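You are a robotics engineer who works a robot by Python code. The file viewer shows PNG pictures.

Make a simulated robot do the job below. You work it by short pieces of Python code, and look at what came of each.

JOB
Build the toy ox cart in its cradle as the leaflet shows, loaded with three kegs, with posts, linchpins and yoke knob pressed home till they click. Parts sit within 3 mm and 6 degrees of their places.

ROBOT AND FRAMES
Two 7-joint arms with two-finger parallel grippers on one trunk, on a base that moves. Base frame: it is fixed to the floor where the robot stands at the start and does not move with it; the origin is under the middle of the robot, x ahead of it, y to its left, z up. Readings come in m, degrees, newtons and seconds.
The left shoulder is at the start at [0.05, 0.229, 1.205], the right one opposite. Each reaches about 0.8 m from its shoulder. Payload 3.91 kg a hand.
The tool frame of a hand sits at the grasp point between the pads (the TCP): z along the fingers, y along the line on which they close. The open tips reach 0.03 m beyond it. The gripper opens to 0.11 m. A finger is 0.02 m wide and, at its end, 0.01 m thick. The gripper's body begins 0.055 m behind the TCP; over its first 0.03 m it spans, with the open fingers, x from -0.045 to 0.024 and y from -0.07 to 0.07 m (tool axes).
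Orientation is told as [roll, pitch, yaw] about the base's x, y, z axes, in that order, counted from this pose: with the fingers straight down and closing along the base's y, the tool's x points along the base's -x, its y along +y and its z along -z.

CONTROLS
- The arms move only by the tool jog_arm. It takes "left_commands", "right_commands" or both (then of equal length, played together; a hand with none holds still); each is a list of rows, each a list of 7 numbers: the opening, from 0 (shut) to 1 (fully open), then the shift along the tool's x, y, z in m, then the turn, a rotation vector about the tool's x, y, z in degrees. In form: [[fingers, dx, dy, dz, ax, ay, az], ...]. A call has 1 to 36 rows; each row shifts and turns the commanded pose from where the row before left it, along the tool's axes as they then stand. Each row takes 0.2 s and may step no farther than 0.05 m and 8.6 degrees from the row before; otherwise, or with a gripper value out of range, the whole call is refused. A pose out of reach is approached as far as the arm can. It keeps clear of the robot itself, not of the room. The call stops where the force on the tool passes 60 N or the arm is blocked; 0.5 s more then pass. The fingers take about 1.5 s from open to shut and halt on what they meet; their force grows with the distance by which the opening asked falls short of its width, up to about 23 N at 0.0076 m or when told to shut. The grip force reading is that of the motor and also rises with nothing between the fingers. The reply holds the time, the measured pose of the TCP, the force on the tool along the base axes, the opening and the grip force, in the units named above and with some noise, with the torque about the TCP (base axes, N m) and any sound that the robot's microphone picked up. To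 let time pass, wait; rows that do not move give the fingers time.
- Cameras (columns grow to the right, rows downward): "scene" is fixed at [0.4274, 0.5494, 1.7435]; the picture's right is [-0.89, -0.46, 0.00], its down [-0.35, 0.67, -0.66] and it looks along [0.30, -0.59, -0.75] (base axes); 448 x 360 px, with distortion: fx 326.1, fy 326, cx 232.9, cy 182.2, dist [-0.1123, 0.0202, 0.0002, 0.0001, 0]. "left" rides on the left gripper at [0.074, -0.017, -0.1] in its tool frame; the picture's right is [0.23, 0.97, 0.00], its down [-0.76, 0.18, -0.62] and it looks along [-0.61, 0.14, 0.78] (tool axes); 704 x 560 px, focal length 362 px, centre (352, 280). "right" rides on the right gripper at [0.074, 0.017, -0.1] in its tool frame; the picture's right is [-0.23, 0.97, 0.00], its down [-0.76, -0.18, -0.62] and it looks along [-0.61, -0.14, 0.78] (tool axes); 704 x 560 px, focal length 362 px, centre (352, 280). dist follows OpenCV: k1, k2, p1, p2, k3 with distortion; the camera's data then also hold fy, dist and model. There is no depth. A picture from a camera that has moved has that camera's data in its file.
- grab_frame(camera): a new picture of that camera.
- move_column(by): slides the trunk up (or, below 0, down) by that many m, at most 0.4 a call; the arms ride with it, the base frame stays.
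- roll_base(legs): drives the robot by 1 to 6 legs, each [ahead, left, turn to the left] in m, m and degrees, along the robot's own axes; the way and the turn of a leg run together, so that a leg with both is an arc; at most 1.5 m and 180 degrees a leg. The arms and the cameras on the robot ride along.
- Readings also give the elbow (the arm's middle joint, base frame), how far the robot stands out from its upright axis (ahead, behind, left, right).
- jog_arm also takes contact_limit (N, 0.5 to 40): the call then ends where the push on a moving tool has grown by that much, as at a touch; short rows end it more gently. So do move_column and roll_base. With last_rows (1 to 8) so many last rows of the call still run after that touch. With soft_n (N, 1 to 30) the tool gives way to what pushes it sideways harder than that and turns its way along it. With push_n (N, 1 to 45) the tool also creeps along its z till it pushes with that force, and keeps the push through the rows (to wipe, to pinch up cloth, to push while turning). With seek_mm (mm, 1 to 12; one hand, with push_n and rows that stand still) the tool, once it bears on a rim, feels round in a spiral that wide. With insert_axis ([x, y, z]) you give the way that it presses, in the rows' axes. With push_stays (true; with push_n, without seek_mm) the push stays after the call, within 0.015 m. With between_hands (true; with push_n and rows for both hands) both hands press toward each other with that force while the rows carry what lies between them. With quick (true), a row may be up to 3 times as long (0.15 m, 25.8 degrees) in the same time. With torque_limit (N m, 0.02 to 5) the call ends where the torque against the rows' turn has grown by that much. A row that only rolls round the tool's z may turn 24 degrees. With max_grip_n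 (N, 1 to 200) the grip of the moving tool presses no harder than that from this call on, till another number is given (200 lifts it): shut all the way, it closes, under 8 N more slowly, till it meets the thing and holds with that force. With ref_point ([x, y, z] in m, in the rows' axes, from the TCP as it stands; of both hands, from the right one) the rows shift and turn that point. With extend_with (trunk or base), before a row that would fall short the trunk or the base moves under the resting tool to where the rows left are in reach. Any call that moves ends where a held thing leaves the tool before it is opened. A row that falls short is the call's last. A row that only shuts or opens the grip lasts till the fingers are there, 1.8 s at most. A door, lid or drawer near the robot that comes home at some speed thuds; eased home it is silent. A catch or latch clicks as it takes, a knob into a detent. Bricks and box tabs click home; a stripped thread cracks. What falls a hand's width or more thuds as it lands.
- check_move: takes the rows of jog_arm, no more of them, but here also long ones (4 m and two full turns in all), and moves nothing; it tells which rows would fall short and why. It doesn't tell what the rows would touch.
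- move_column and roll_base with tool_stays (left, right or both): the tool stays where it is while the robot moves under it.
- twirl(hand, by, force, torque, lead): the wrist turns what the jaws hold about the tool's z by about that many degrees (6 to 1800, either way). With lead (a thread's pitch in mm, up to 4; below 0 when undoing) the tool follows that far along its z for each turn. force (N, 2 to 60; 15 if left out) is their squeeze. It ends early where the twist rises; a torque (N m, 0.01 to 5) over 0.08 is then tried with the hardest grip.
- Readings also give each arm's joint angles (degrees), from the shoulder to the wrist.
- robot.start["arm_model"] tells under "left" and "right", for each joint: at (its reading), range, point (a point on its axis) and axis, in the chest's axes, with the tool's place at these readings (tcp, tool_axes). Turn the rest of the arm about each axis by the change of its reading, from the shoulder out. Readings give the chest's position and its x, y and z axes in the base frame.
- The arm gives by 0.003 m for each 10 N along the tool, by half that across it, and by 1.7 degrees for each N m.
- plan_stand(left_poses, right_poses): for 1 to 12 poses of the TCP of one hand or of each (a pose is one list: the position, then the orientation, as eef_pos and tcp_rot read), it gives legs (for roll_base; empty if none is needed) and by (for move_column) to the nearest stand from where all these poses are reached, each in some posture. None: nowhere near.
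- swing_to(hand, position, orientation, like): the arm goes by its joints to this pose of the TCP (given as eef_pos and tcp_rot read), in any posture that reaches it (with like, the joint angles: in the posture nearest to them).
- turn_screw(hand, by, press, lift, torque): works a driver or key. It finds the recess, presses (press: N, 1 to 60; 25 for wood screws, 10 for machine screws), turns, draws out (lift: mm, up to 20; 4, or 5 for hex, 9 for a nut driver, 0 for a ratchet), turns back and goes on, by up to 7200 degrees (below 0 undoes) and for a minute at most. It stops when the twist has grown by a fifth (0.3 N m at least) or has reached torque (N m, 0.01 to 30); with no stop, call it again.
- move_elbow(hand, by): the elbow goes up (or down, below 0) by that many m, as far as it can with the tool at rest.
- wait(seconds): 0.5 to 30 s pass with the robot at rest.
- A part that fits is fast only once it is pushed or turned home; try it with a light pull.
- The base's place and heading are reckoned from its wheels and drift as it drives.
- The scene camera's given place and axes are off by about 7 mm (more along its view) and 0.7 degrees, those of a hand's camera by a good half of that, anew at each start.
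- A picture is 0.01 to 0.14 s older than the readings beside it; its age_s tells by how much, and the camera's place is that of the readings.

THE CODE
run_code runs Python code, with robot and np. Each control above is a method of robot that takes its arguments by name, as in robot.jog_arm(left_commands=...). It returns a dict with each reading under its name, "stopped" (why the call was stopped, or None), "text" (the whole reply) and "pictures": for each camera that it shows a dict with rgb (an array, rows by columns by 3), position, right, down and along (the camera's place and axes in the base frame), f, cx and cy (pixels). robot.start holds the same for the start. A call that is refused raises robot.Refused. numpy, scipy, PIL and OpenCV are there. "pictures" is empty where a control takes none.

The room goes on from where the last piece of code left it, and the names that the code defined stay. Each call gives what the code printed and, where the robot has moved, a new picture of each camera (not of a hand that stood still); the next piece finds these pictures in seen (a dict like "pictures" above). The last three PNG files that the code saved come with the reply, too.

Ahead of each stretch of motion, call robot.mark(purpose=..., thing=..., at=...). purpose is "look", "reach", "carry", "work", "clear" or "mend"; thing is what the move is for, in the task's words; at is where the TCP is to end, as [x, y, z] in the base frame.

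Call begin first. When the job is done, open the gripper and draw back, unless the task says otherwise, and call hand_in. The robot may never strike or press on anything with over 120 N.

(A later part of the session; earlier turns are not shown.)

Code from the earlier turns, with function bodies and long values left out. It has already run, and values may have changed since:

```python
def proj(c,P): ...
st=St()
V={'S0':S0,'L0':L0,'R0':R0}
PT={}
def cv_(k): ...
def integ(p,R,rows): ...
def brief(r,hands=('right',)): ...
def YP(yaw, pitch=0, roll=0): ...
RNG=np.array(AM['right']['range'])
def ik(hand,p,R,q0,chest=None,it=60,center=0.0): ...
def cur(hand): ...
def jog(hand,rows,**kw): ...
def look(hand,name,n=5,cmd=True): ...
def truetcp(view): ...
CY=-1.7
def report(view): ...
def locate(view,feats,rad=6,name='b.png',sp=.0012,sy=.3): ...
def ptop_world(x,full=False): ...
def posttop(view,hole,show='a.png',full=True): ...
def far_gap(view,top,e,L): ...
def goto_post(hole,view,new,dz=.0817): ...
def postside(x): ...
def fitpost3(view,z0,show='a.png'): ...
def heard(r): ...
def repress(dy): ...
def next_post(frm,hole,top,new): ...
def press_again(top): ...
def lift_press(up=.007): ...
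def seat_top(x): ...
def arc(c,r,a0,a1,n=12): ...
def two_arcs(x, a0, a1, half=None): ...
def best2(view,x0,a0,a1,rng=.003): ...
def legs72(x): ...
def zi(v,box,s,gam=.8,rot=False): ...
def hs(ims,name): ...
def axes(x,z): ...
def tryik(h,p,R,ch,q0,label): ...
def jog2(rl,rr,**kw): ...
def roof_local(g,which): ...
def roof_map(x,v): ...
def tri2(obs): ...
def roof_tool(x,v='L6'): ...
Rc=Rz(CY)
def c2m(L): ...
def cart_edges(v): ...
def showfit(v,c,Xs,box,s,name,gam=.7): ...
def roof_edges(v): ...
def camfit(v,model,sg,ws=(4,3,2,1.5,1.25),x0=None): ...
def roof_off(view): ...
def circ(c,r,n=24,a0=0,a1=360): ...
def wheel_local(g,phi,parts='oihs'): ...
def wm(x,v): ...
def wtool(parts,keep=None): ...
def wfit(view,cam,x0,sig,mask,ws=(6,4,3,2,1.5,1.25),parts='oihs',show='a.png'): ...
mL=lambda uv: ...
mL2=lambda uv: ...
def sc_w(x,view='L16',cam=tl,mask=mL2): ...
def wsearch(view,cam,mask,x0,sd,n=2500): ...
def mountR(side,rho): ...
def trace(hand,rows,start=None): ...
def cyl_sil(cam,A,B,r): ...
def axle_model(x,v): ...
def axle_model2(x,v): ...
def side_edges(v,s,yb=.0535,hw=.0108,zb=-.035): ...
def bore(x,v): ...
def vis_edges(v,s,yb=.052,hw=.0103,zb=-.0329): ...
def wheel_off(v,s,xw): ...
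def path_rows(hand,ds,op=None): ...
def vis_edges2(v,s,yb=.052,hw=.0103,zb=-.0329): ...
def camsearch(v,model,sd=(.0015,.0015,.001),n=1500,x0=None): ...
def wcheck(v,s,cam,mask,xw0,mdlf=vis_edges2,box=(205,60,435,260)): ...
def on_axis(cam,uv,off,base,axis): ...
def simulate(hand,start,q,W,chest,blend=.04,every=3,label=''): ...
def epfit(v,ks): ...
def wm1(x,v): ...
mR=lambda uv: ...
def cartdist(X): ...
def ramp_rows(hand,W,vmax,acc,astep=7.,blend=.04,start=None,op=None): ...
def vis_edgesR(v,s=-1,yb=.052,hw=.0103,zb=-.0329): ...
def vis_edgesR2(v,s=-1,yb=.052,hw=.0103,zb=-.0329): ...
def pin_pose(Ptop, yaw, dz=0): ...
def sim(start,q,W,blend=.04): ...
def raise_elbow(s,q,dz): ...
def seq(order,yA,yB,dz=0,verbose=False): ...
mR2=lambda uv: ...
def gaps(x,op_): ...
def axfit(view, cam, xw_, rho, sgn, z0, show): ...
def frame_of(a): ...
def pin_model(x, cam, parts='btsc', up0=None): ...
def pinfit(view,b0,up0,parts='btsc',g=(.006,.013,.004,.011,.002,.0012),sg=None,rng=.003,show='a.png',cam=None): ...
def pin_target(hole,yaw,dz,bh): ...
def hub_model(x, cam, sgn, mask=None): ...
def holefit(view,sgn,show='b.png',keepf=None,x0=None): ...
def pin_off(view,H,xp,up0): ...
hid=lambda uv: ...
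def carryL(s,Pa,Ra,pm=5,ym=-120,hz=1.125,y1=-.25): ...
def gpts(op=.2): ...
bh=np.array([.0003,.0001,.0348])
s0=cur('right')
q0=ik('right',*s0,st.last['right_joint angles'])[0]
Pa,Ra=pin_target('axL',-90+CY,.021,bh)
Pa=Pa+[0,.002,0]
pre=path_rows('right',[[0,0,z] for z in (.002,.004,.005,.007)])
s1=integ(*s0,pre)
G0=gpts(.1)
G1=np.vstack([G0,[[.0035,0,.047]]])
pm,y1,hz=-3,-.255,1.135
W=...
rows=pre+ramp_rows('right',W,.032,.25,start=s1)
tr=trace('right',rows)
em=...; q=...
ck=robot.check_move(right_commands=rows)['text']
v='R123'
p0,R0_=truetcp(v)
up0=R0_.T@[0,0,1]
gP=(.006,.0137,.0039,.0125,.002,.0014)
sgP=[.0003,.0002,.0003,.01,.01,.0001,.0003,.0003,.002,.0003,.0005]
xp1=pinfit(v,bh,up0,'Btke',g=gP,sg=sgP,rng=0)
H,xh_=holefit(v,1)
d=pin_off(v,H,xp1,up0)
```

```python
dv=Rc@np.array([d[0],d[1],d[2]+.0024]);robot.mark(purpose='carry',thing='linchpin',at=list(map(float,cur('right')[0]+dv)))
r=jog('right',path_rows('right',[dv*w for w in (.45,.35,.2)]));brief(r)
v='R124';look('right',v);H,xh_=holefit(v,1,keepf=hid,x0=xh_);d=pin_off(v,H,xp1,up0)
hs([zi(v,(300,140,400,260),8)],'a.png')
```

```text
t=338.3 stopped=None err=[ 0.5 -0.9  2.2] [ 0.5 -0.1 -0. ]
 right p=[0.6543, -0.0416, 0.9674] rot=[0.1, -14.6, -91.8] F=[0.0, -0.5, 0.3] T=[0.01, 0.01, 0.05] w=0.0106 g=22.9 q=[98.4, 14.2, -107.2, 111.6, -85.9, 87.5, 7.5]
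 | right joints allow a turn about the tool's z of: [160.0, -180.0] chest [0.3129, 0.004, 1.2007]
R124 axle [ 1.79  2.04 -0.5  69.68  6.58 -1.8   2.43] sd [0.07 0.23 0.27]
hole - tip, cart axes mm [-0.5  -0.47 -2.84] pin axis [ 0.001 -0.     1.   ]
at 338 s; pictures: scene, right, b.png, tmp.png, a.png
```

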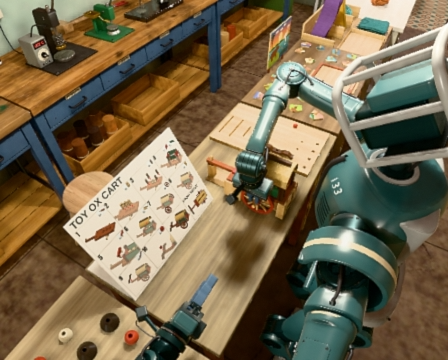

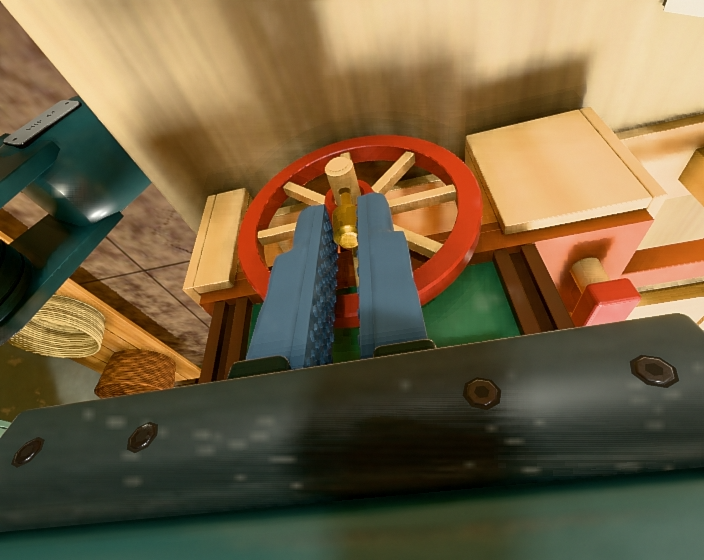

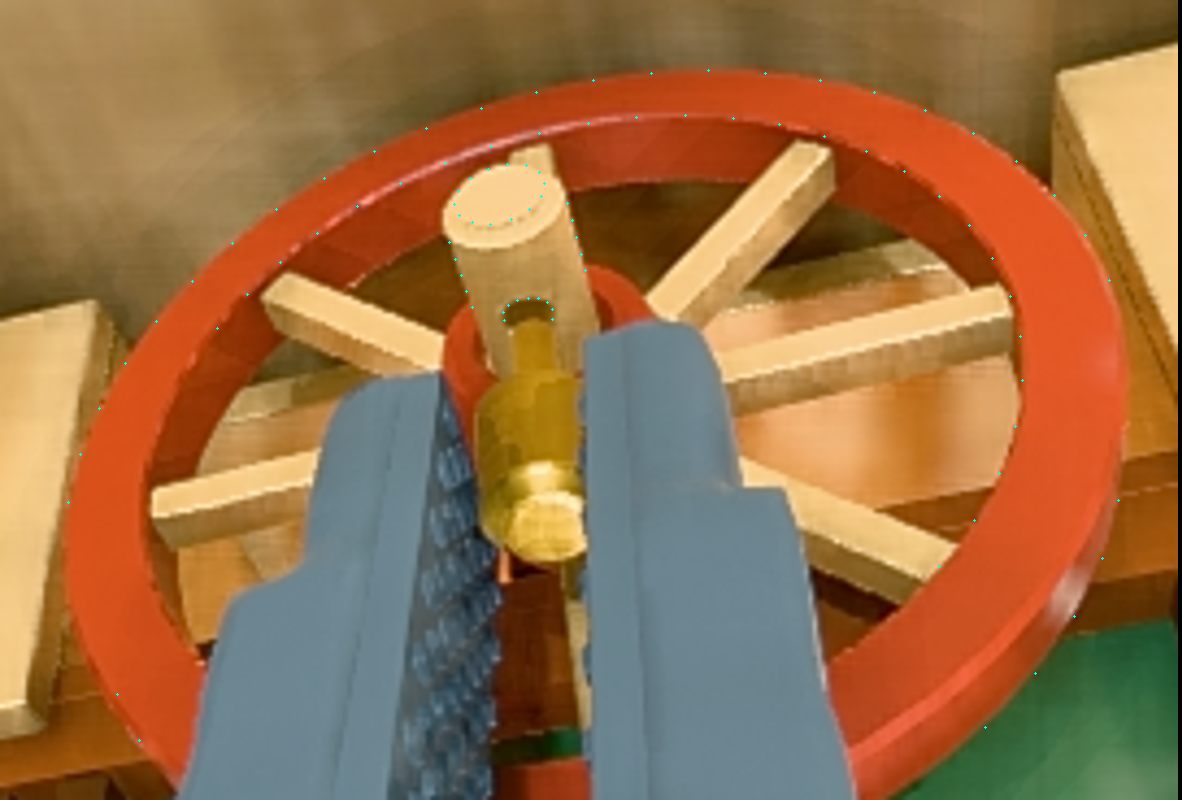

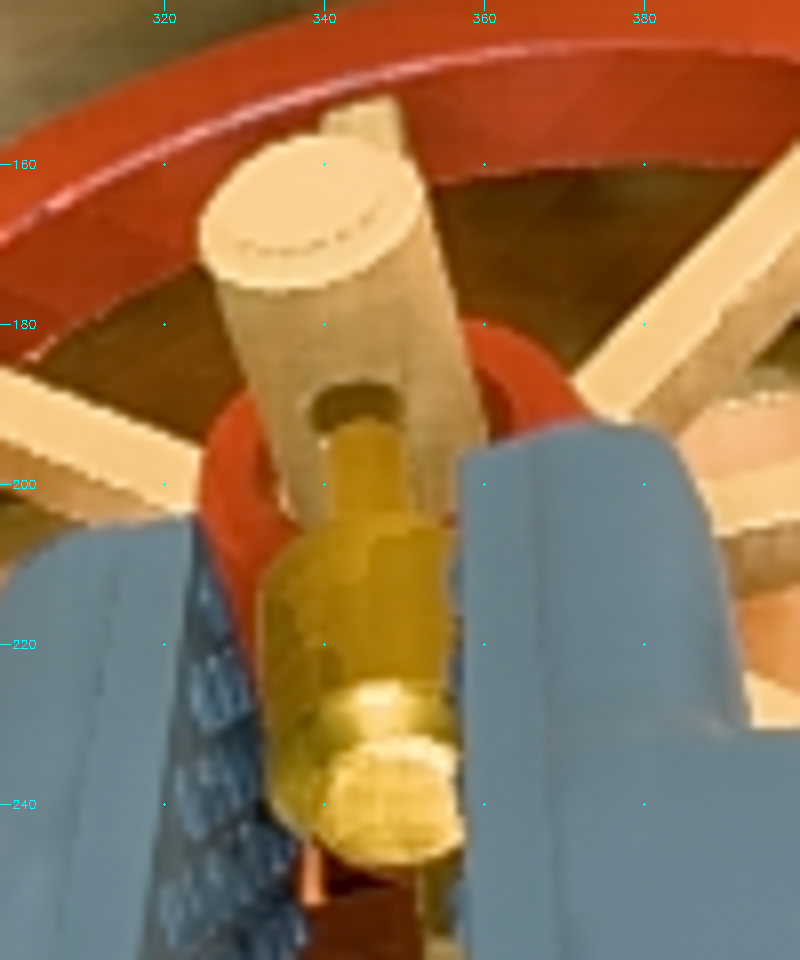

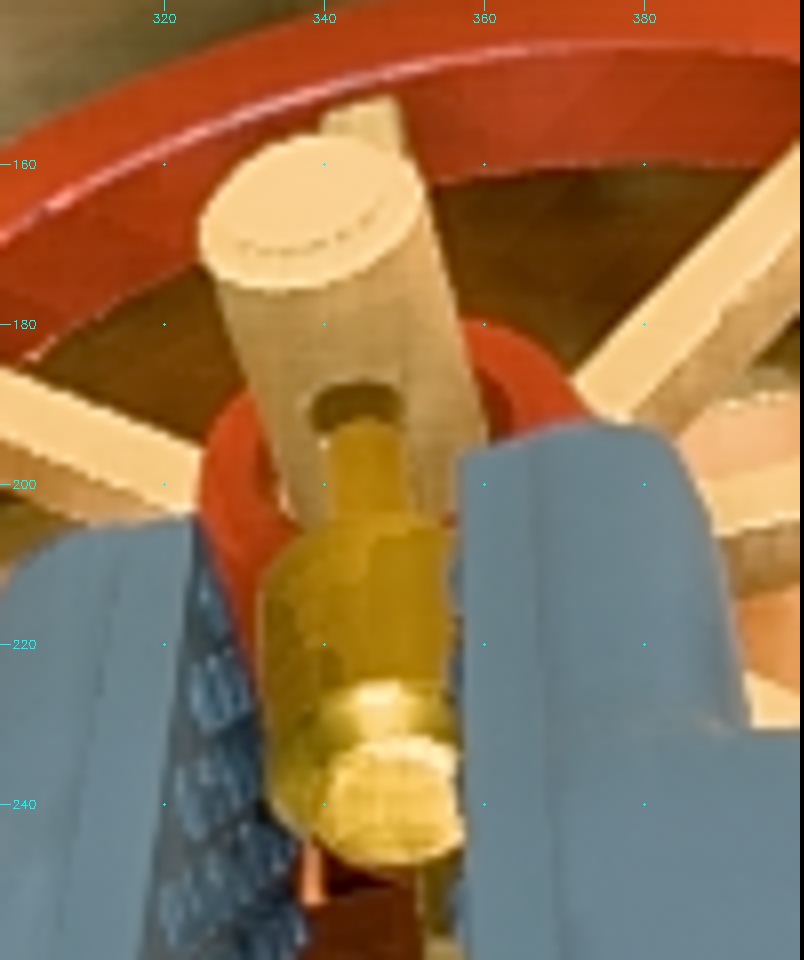

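```python
dv=Rc@np.array([d[0]*.8,d[1]*.8,d[2]+.0009])
r=jog('right',path_rows('right',[dv*w for w in (.6,.4)]));brief(r)
v='R125';look('right',v);H,xh_=holefit(v,1,keepf=hid,x0=xh_,show='tmp2.png');d=pin_off(v,H,xp1,up0)
hs([zi(v,(300,140,400,260),8)],'a.png')
```

```text
t=339.0 stopped=None err=[1.9 1.1 2.6] [ 0.4 -0.1 -0.1]
 right p=[0.656, -0.0415, 0.9662] rot=[0.1, -14.6, -91.8] F=[-0.6, -0.4, 0.1] T=[0.01, 0.01, -0.01] w=0.0106 g=23.0 q=[98.2, 14.1, -107.4, 111.5, -86.2, 87.3, 7.5]
 | right joints allow a turn about the tool's z of: [160.0, -180.0] chest [0.3129, 0.004, 1.2007]
R125 axle [ 2.32  2.63 -0.62 69.63  5.59 -2.56  2.37] sd [0.07 0.24 0.29]
hole - tip, cart axes mm [-0.68 -0.32 -1.4 ] pin axis [0.001 0.001 1.   ]
at 339 s; pictures: scene, tmp2.png, tmp.png, a.png
```

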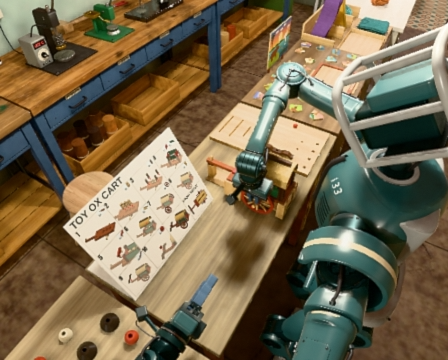

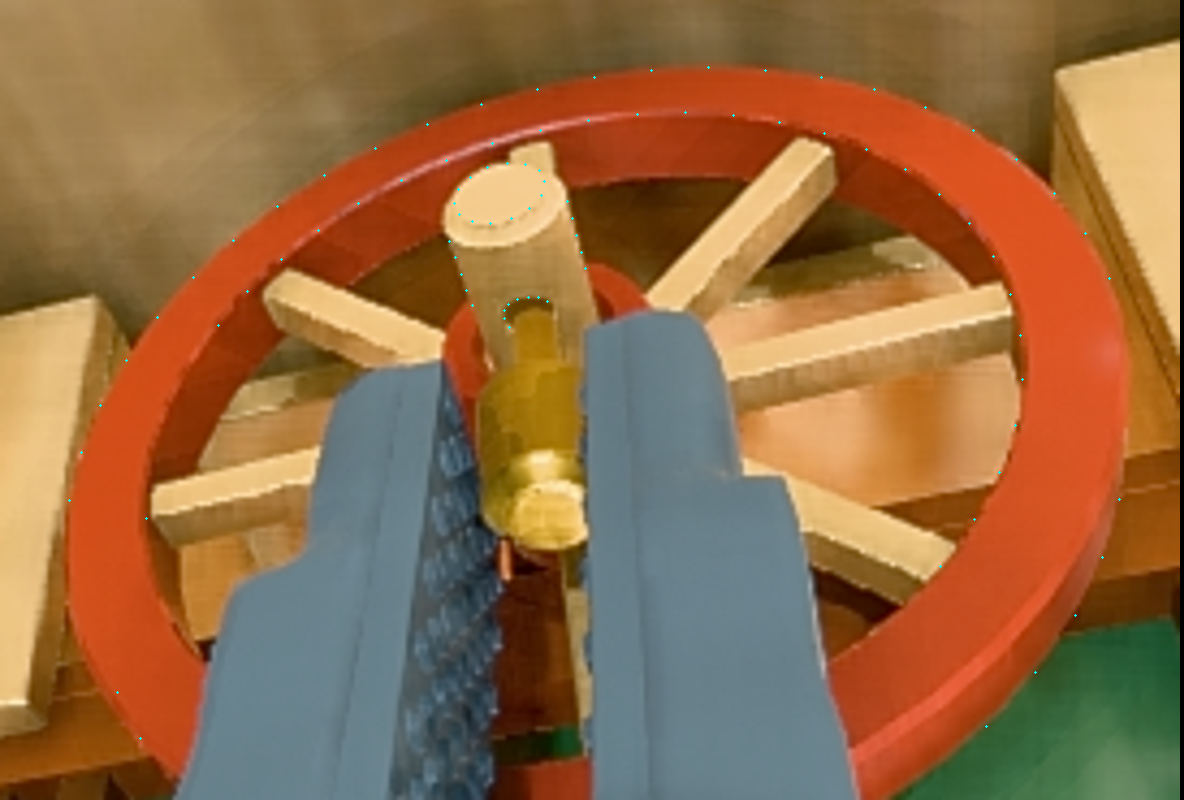

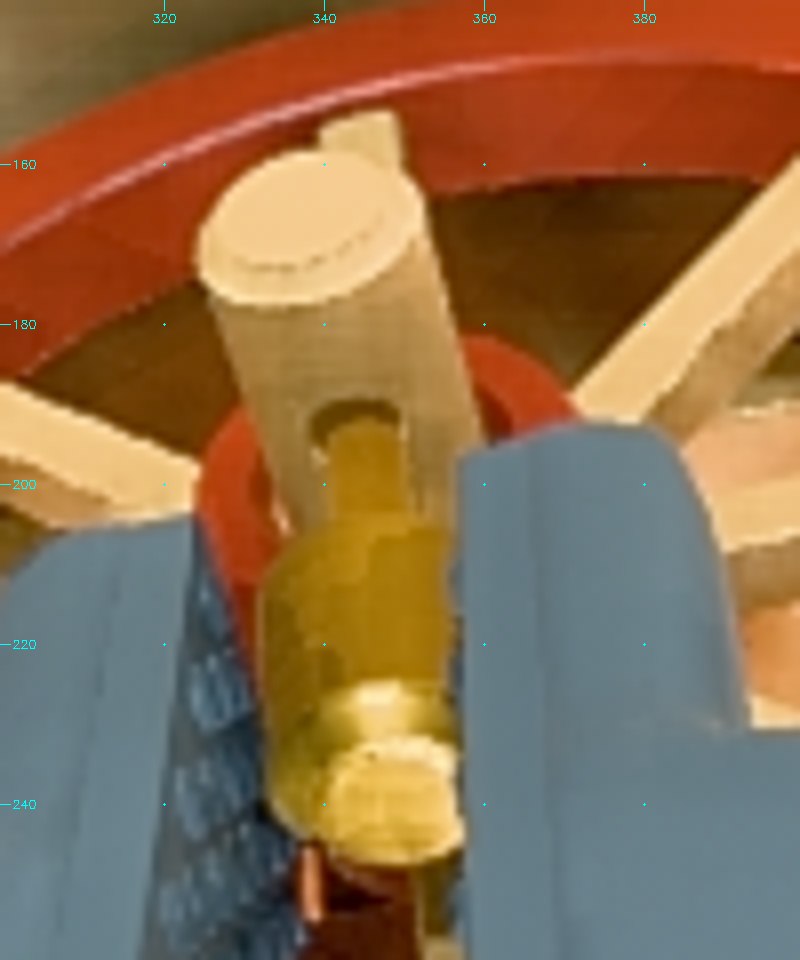

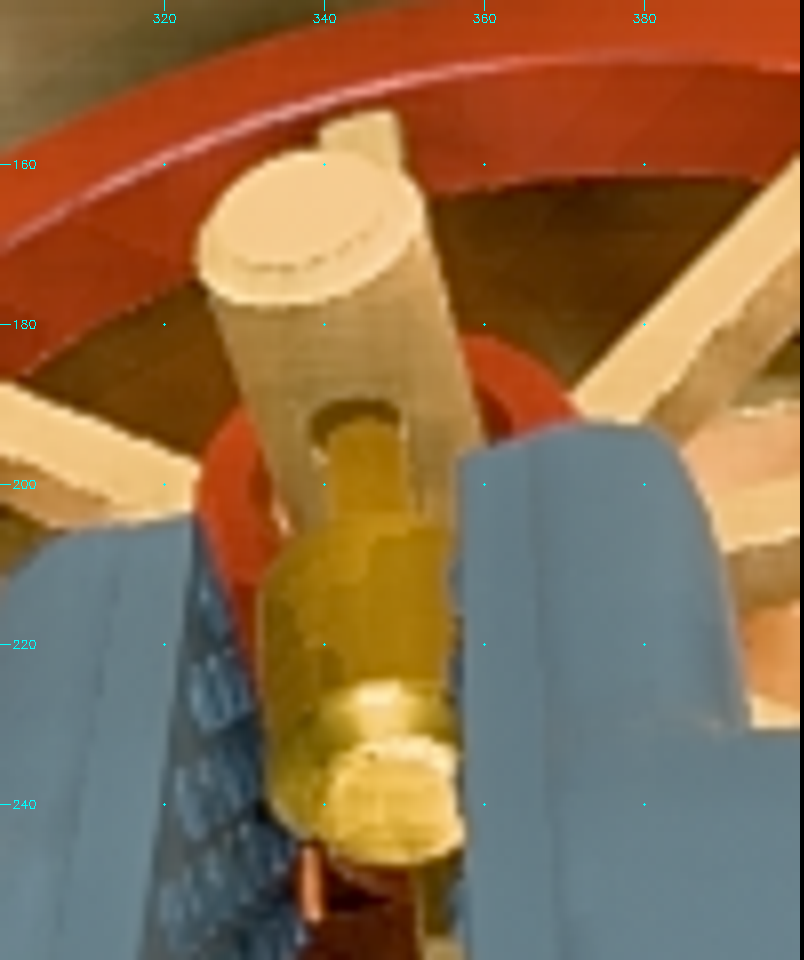

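```python
ds=[Rc@np.array([-.0007,-.0003,-.0005])]+[[0,0,-.0009]]*4
robot.mark(purpose='work',thing='linchpin',at=list(map(float,cur('right')[0]+[0,0,-.0145])))
r=jog('right',path_rows('right',ds)+[[0,0,0,0,0,0,0]]*2,contact_limit=4);brief(r)
v='R126';look('right',v);H,xh_=holefit(v,1,keepf=hid,x0=xh_,show='tmp2.png');d=pin_off(v,H,xp1,up0)
hs([zi(v,(300,140,400,260),8)],'a.png')
```

```text
t=340.6 stopped=None err=[-0.3 -0.4  2.8] [ 0.4 -0.2 -0. ]
 right p=[0.6542, -0.043, 0.9621] rot=[0.1, -14.6, -91.8] F=[0.6, -0.2, 1.0] T=[-0.02, -0.01, -0.02] w=0.0106 g=22.6 q=[97.8, 14.2, -107.8, 111.7, -86.7, 87.0, 7.7]
 | left_mean force: [0.0, 0.01, -0.06]
 | right_mean force: [0.12, 0.02, 1.23]
 | right joints allow a turn about the tool's z of: [160.0, -180.0] chest [0.3128, 0.004, 1.2007]
R126 axle [ 1.38  2.51 -0.36 69.51  5.87  0.43  2.33] sd [0.08 0.24 0.28]
hole - tip, cart axes mm [0.11 0.78 2.9 ] pin axis [0.001 0.    1.   ]
at 341 s; pictures: scene, right, tmp2.png, tmp.png, a.png
```

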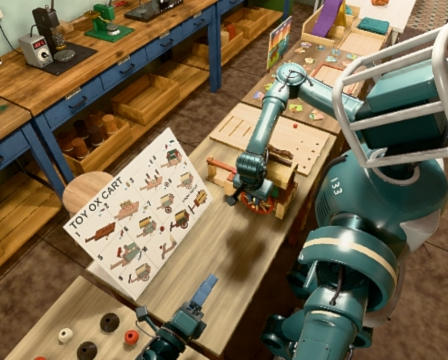

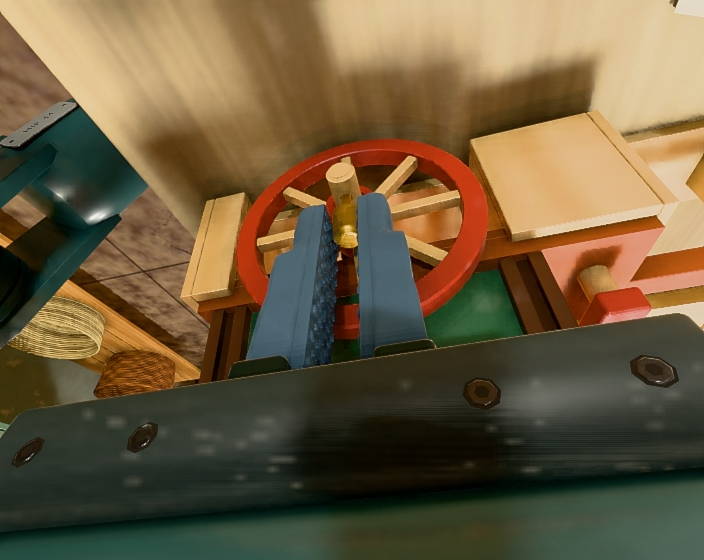

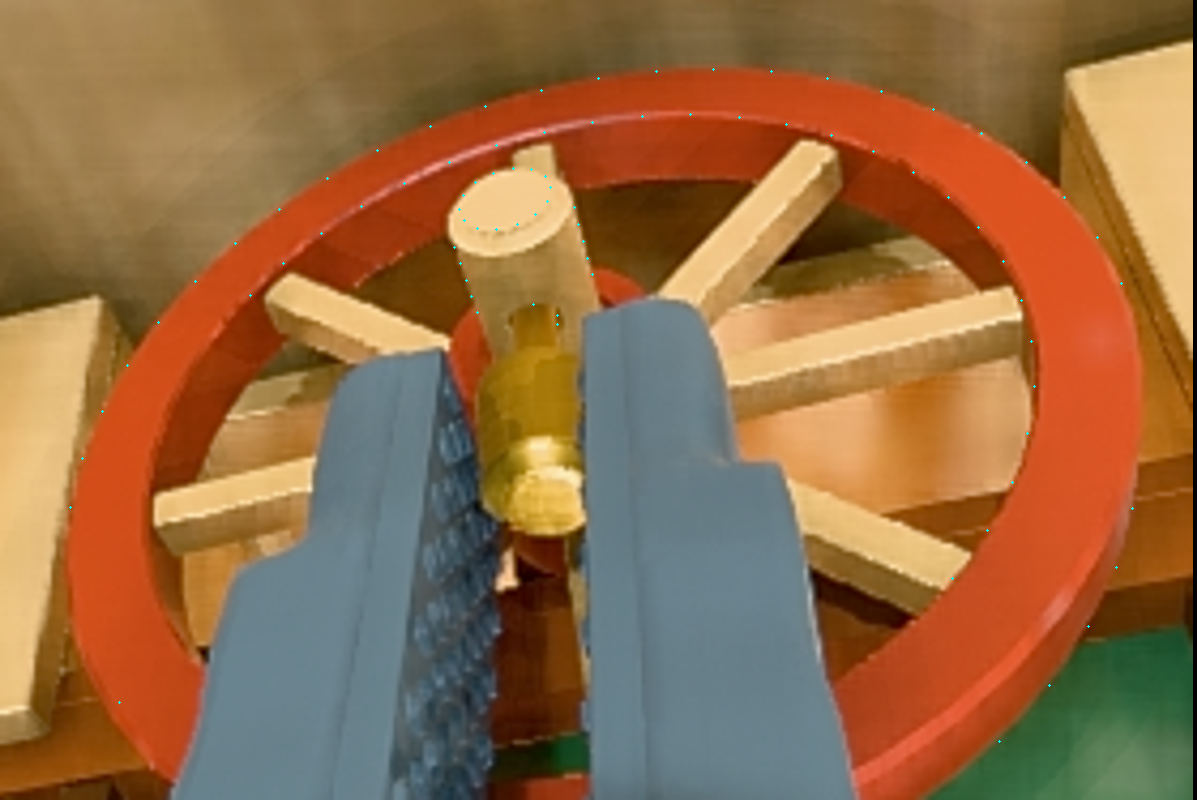

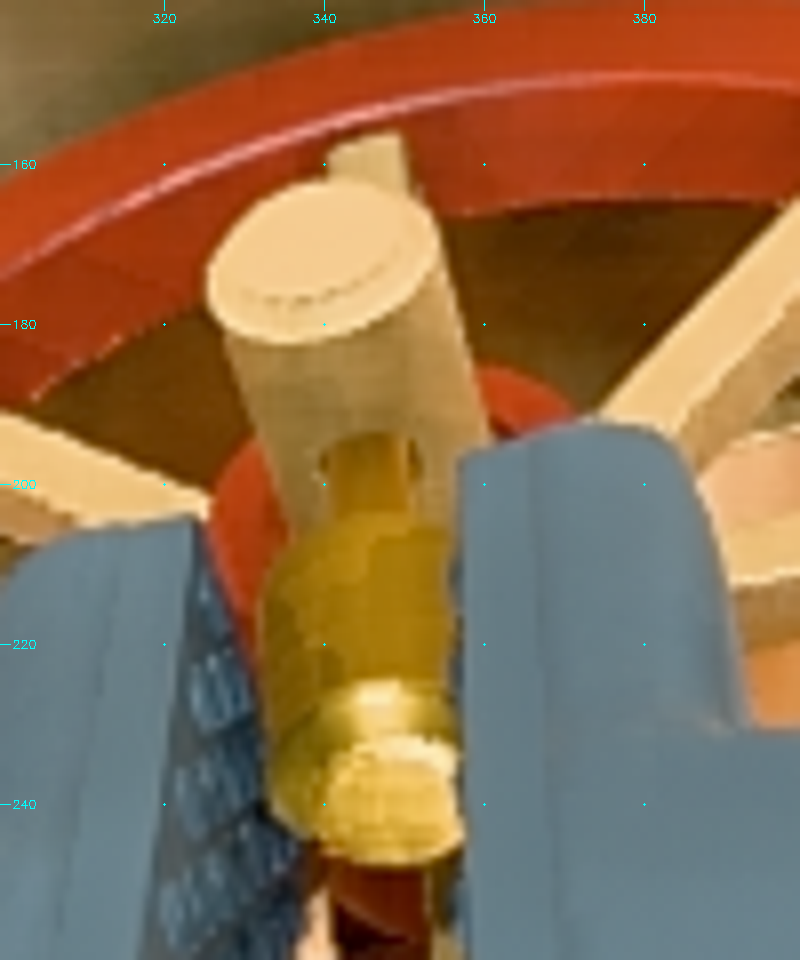

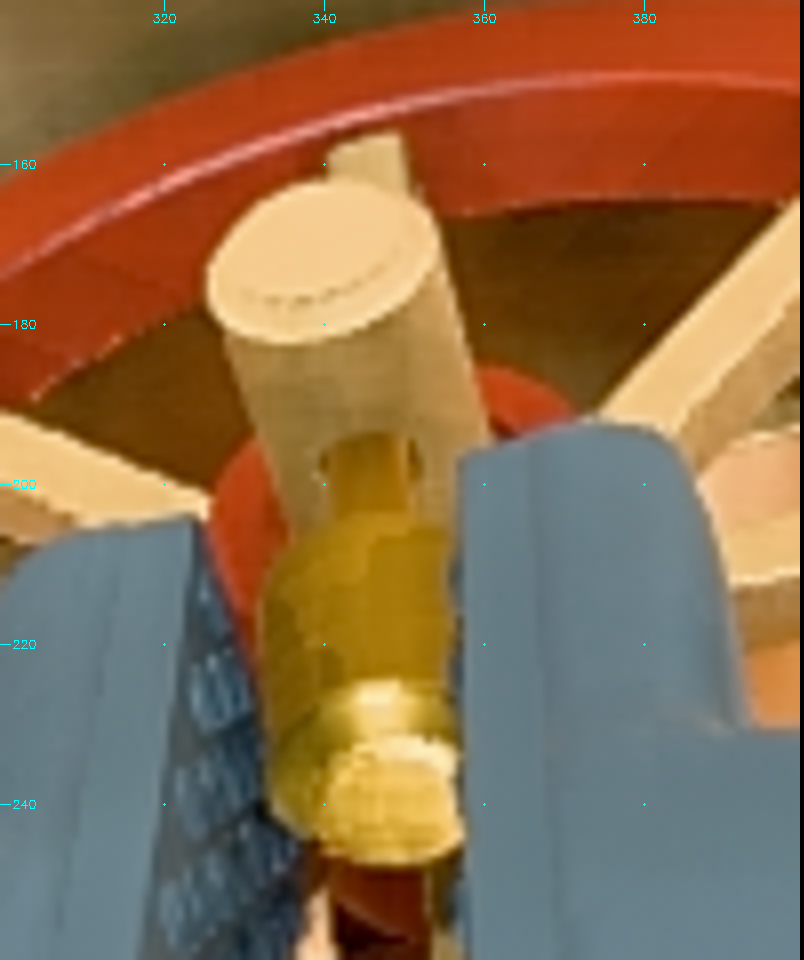

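```python
c0=cur('right');rows=path_rows('right',[[0,0,-.0015]]*6+[[0,0,-.001]]*2+[[0,0,-.0005]])+[[0,0,0,0,0,0,0]]*2
r=jog('right',rows,contact_limit=8);brief(r)
if not r['stopped']: st.cmd['right']=integ(*c0,rows)
v='R127';look('right',v);H,xh_=holefit(v,1,keepf=hid,x0=xh_,show='tmp2.png');d=pin_off(v,H,xp1,up0)
hs([zi('R118',(300,150,400,270),6),zi(v,(300,150,400,270),6)],'a.png')
```

```text
t=343.0 stopped=None err=[-0.2 -1.2  4.3] [ 0.3 -0.2 -0. ]
 right p=[0.6534, -0.0423, 0.9522] rot=[0.2, -14.9, -91.6] F=[1.0, -1.4, 7.0] T=[-0.13, 0.0, -0.03] w=0.0106 g=23.5 q=[96.8, 13.8, -108.7, 111.3, -87.9, 86.4, 7.9]
 | left_mean force: [0.24, -0.02, -0.26]
 | right_mean force: [0.32, -1.41, 6.54]
 | right joints allow a turn about the tool's z of: [160.0, -180.0]
 | heard: snap chest [0.3126, 0.0039, 1.2007]
R127 axle [ 1.24  2.39 -1.12 69.53  3.67  1.92  2.33] sd [0.1  0.24 0.26]
hole - tip, cart axes mm [ 0.11  0.87 12.57] pin axis [-0.001  0.004  1.   ]
at 343 s; pictures: scene, right, tmp2.png, tmp.png, a.png
```

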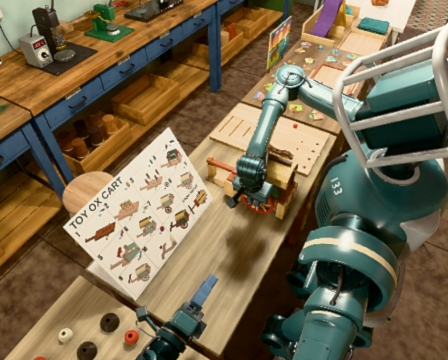

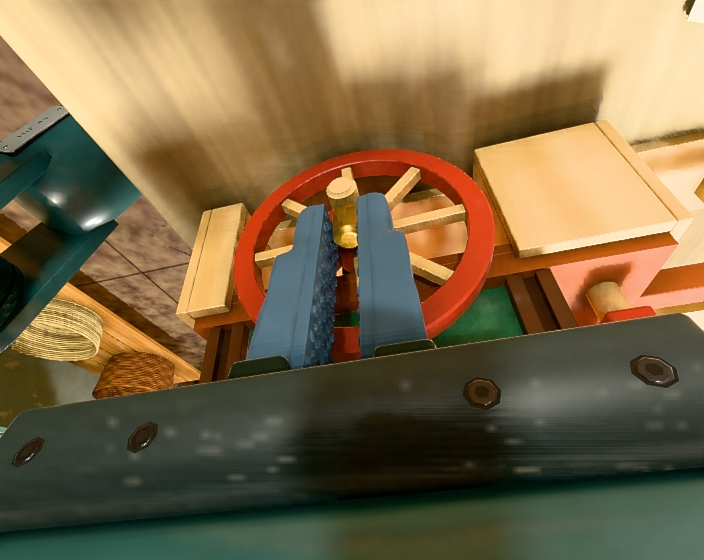

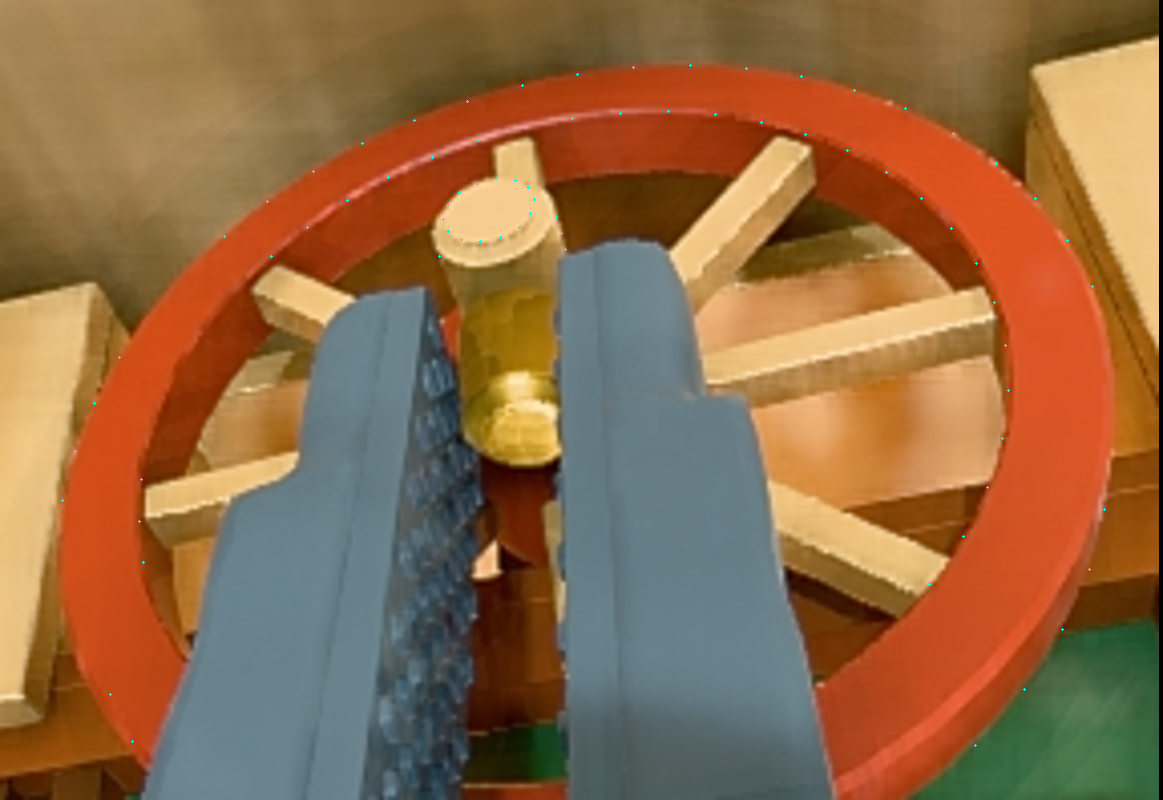

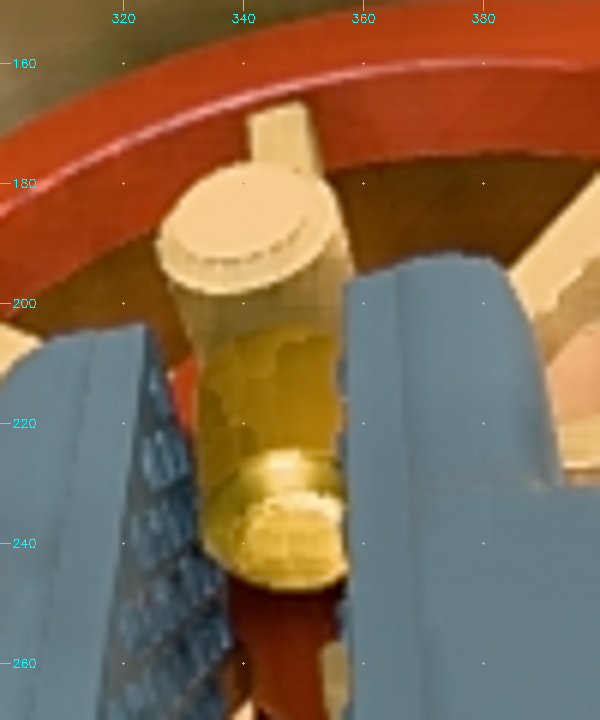

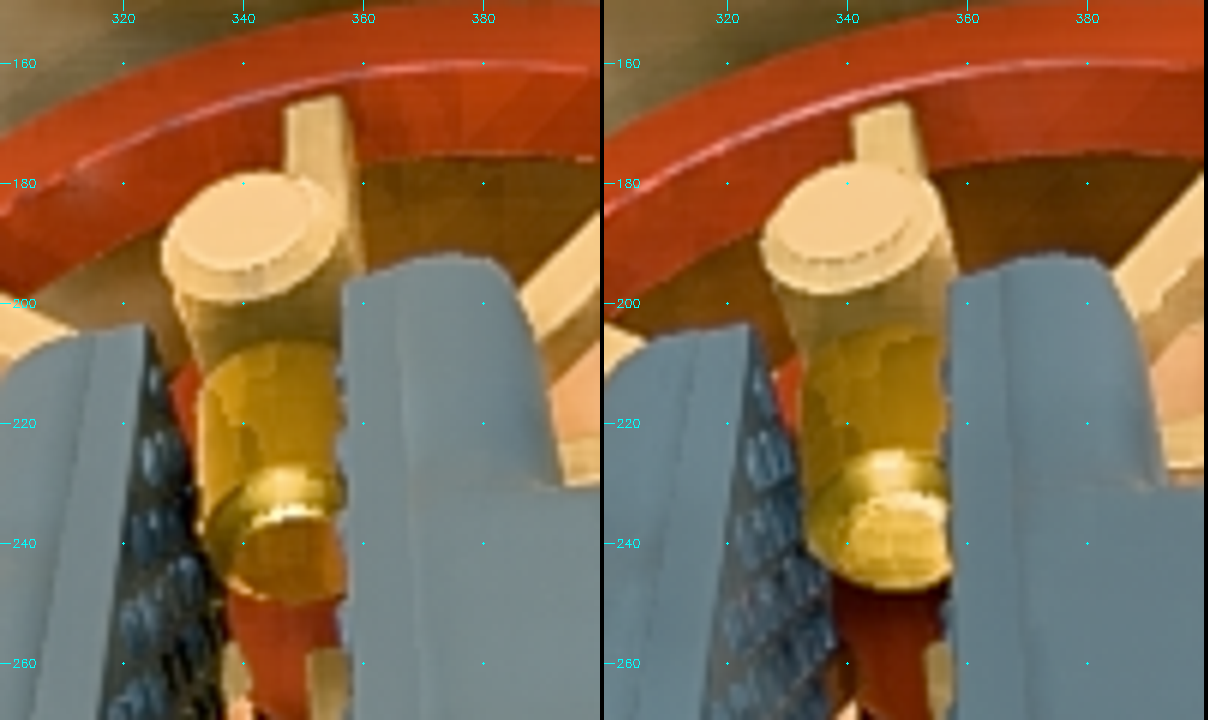

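```python
p,R=cur('right')
robot.mark(purpose='work',thing='linchpin',at=list(map(float,p+[0,0,.003])))
r=jog('right',path_rows('right',[[0,-.0002,.0017],[0,-.0002,.0013]])+[[0,0,0,0,0,0,0]]*3);brief(r)
look('right','R128');hs([zi('R127',(300,150,400,270),5),zi('R128',(300,150,400,270),5)],'a.png')
```

```text
t=344.1 stopped=None err=[ 0.  -0.2  1.7] [ 0.5 -0.1 -0.1]
 right p=[0.6535, -0.0424, 0.9525] rot=[0.0, -14.5, -91.8] F=[0.2, -0.6, -2.8] T=[0.03, -0.01, 0.0] w=0.0106 g=23.1 q=[96.8, 14.0, -108.6, 111.4, -87.9, 86.3, 7.9]
 | left_mean force: [0.24, -0.18, 0.23]
 | right_mean force: [0.4, -0.3, -2.24]
 | right joints allow a turn about the tool's z of: [160.0, -180.0] chest [0.313, 0.0039, 1.2006]
at 344 s; pictures: scene, tmp.png, a.png
```

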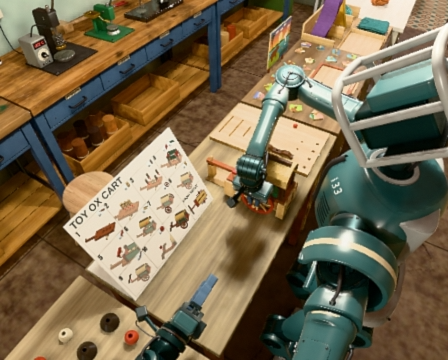

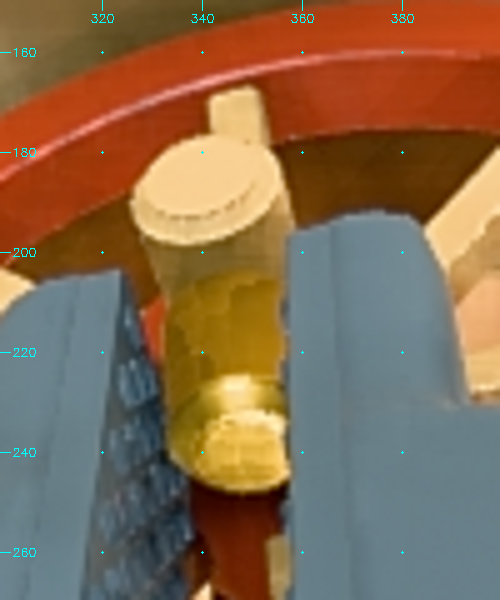

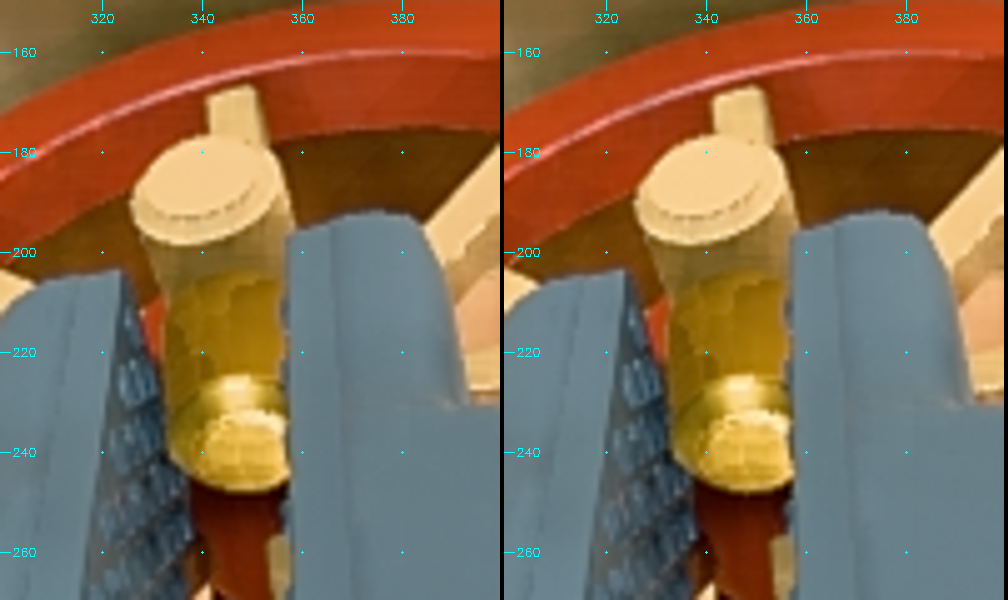

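```python
p,R=cur('right')
robot.mark(purpose='clear',thing='linchpin',at=list(map(float,p+[0,0,-.0006])))
r=jog('right',path_rows('right',[[0,0,-.0006]])+[[.19,0,0,0,0,0,0]]);brief(r)
look('right','R129')
def best_views(P,n=8,m=25):
    out=[]
    for v in V:
        try:
            c=cv_(v);uv=proj(c,np.array([P]))[0]
        except Exception as e: continue
        hh,ww=V[v]['rgb'].shape[:2]
        dpt=(np.array(P)-c['position'])@c['along']
        if dpt>0 and m<uv[0]<ww-m and m<uv[1]<(hh if V[v]['cam']=='scene' else 400-uv[0]*.13)-m: out.append((round(float(np.linalg.norm(np.array(P)-c['position'])),3),v,uv.round(0),((np.array(P)-c['position'])/np.linalg.norm(np.array(P)-c['position'])).round(2)))
    return sorted(out,key=lambda t:t[0])[:n]
for nm,P in (('yoke',[.6966,-.3622,.877]),('knob',[.687,-.545,.875]),('peg',[.864,-.1458,.945])):
    print(nm)
    for t in best_views(P,14): print('  ',t)
```

```text
t=344.8 stopped=None err=[ 0.1 -0.3  2.4] [ 0.5 -0.1 -0.1]
 right p=[0.6535, -0.0424, 0.9527] rot=[0.0, -14.5, -91.8] F=[0.0, -0.2, -0.1] T=[-0.01, -0.02, 0.01] w=0.0208 g=0.0 q=[96.8, 14.0, -108.5, 111.4, -87.9, 86.3, 7.8]
 | right joints allow a turn about the tool's z of: [160.0, -180.0] chest [0.3129, 0.004, 1.2007]
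yoke
Traceback (most recent call last):
  File "code245", line 17, in <module>
    for t in best_views(P,14): print('  ',t)
             ~~~~~~~~~~^^^^^^
  File "code245", line 13, in best_views
    if dpt>0 and m<uv[0]<ww-m and m<uv[1]<(hh if V[v]['cam']=='scene' else 400-uv[0]*.13)-m: out.append((round(float(np.linalg.norm(np.array(P)-c['position'])),3),v,uv.round(0),((np.array(P)-c['position'])/np.linalg.norm(np.array(P)-c['position'])).round(2)))
                   ~~^^^
IndexError: invalid index to scalar variable.
at 345 s; pictures: scene, right
```

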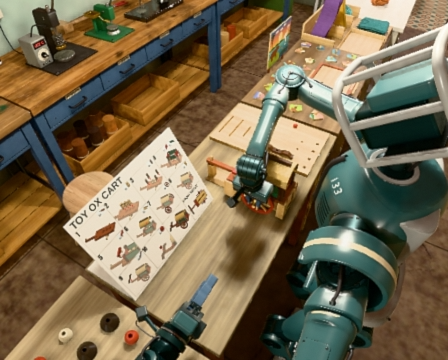

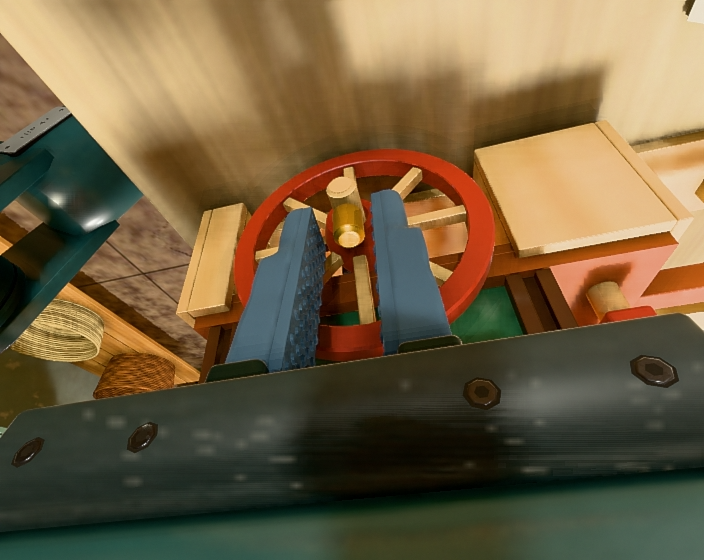

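```python
def best_views(P,n=8,m=25):
    out=[]
    for v in V:
        try:
            c=cv_(v);uv=np.ravel(proj(c,np.array([P])))
        except Exception as e: continue
        hh,ww=V[v]['rgb'].shape[:2]
        dpt=(np.array(P)-c['position'])@c['along']
        if dpt>0 and m<uv[0]<ww-m and m<uv[1]<(hh if V[v]['cam']=='scene' else 400-uv[0]*.13)-m: out.append((round(float(np.linalg.norm(np.array(P)-c['position'])),3),v,uv.round(0),((np.array(P)-c['position'])/np.linalg.norm(np.array(P)-c['position'])).round(2)))
    return sorted(out,key=lambda t:t[0])[:n]
for nm,P in (('yoke',[.6966,-.3622,.877]),('knob',[.687,-.545,.875]),('peg',[.864,-.1458,.945])):
    print(nm)
    for t in best_views(P,16): print('  ',t)
print([k for k in PT])
```

```text
yoke
   (0.162, 'R3', array([653., 120.]), array([ 0.47,  0.44, -0.77]))
   (0.197, 'R71', array([553., 298.]), array([ 0.69,  0.32, -0.65]))
   (0.209, 'R30', array([ 68., 120.]), array([-0.62, -0.06, -0.78]))
   (0.212, 'R70', array([535., 266.]), array([ 0.63,  0.3 , -0.72]))
   (0.215, 'R2', array([575.,  75.]), array([ 0.35,  0.35, -0.87]))
   (0.279, 'R16', array([360., 313.]), array([ 0.68, -0.16, -0.72]))
   (0.29, 'R23', array([ 59., 197.]), array([ 0.17, -0.69, -0.7 ]))
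   (0.29, 'R23p', array([ 60., 197.]), array([ 0.17, -0.69, -0.7 ]))
   (0.303, 'R22', array([ 78., 185.]), array([ 0.16, -0.66, -0.73]))
   (0.315, 'R68', array([ 89., 175.]), array([ 0.16, -0.63, -0.76]))
   (0.321, 'R64', array([138., 268.]), array([ 0.36, -0.63, -0.69]))
   (0.321, 'R65', array([141., 269.]), array([ 0.37, -0.63, -0.69]))
   (0.322, 'R74', array([246., 249.]), array([ 0.46, -0.04, -0.89]))
   (0.326, 'R75', array([250., 261.]), array([ 0.48, -0.03, -0.88]))
   (0.326, 'R76', array([250., 260.]), array([ 0.48, -0.03, -0.88]))
   (0.327, 'R77', array([250., 260.]), array([ 0.48, -0.03, -0.88]))
knob
   (0.107, 'R111', array([287.,  86.]), array([-0.38,  0.2 , -0.9 ]))
   (0.12, 'R110', array([279.,  57.]), array([-0.33,  0.2 , -0.92]))
   (0.159, 'R8', array([104., 104.]), array([-0.13, -0.55, -0.83]))
   (0.159, 'R9', array([103., 104.]), array([-0.13, -0.55, -0.83]))
   (0.181, 'R3', array([207., 296.]), array([ 0.36, -0.62, -0.7 ]))
   (0.217, 'R71', array([199., 348.]), array([ 0.58, -0.55, -0.6 ]))
   (0.227, 'R2', array([245., 224.]), array([ 0.29, -0.48, -0.83]))
   (0.231, 'R70', array([212., 318.]), array([ 0.54, -0.52, -0.66]))
   (0.354, 'R16', array([147., 344.]), array([ 0.51, -0.64, -0.57]))
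   (0.376, 'R78', array([ 28., 359.]), array([ 0.4 , -0.51, -0.76]))
   (0.376, 'R79', array([ 28., 359.]), array([ 0.4 , -0.51, -0.76]))
   (0.376, 'R82', array([ 27., 359.]), array([ 0.4 , -0.51, -0.76]))
   (0.377, 'R80', array([ 28., 359.]), array([ 0.4 , -0.51, -0.76]))
   (0.377, 'R81', array([ 28., 360.]), array([ 0.4 , -0.51, -0.76]))
   (0.381, 'R4', array([286., 142.]), array([ 0.19, -0.29, -0.94]))
   (0.476, 'R84', array([167., 206.]), array([ 0.2 , -0.58, -0.79]))
peg
   (0.252, 'R49', array([629.,  80.]), array([ 0.5 , -0.28, -0.82]))
   (0.256, 'R48', array([624.,  78.]), array([ 0.49, -0.28, -0.83]))
   (0.259, 'R47', array([621.,  77.]), array([ 0.49, -0.28, -0.83]))
   (0.26, 'R46', array([621.,  77.]), array([ 0.48, -0.28, -0.83]))
   (0.261, 'R45', array([624.,  73.]), array([ 0.49, -0.27, -0.83]))
   (0.348, 'L2', array([95., 95.]), array([ 0.64, -0.48, -0.6 ]))
   (0.349, 'R5', array([397., 315.]), array([ 0.7 , -0.07, -0.71]))
   (0.425, 'R85', array([430., 299.]), array([ 0.68, -0.07, -0.73]))
   (0.429, 'R84', array([574., 240.]), array([ 0.63,  0.29, -0.72]))
   (0.434, 'R74', array([507., 309.]), array([ 0.73,  0.47, -0.5 ]))
   (0.481, 'L1', array([317., 268.]), array([ 0.6 ,  0.05, -0.8 ]))
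   (1.147, 'S0', array([211., 157.]), array([ 0.38, -0.61, -0.7 ]))
['hRL', 'k1', 'k2', 'k3', 'hFR', 'hFL', 'sR', 'sL', 'axR', 'axL', 'bFR', 'bFL', 'peg', 'leafBR', 'bRL', 'yh', 'tNL', 'p1', 'r1bL', 'r1bR', 'poleL', 'knob', 'seatL', 'seatR', 'tNR', 'p2', 'p3', 'p4', 'pin1', 'pin2', 'r2bL', 'r2bR', 'g1bR', 'r1tR', 'r1tL', 'r2tR', 'g1tR', 'w1', 'w2', 'roofF', 'poleR', 'hRR', 'g1bL', 'r2tL', 'g1tL', 'g2tR', 'g2tL', 'g2bL', 'g2bR', 'kg1', 'kg2', 'kg3', 'bRR']
at 345 s; pictures: none, as the robot has not moved
```

```python
def crop(v,P,hw,hh,s,gam=.8):
    uv=np.ravel(proj(cv_(v),np.array([P])));x,y=int(uv[0]),int(uv[1]);return zi(v,(max(0,x-hw),max(0,y-hh),min(704,x+hw),min(560,y+hh)),s,gam=gam)
Y0=[.6966,-.3622,.877]
hs([crop('R2',Y0,130,130,3),crop('R71',Y0,100,130,3)],'a.png')
hs([crop('R16',Y0,70,80,5),crop('R68',Y0,90,80,5)],'b.png')
Pg=[.864,-.1458,.945]
hs([crop('R49',Pg,40,50,6),crop('L2',Pg,35,40,7),crop('R5',Pg,30,35,8)],'c.png')
import os;os.remove('tmp.png')
```

```text
at 345 s; pictures: a.png, b.png, c.png
```

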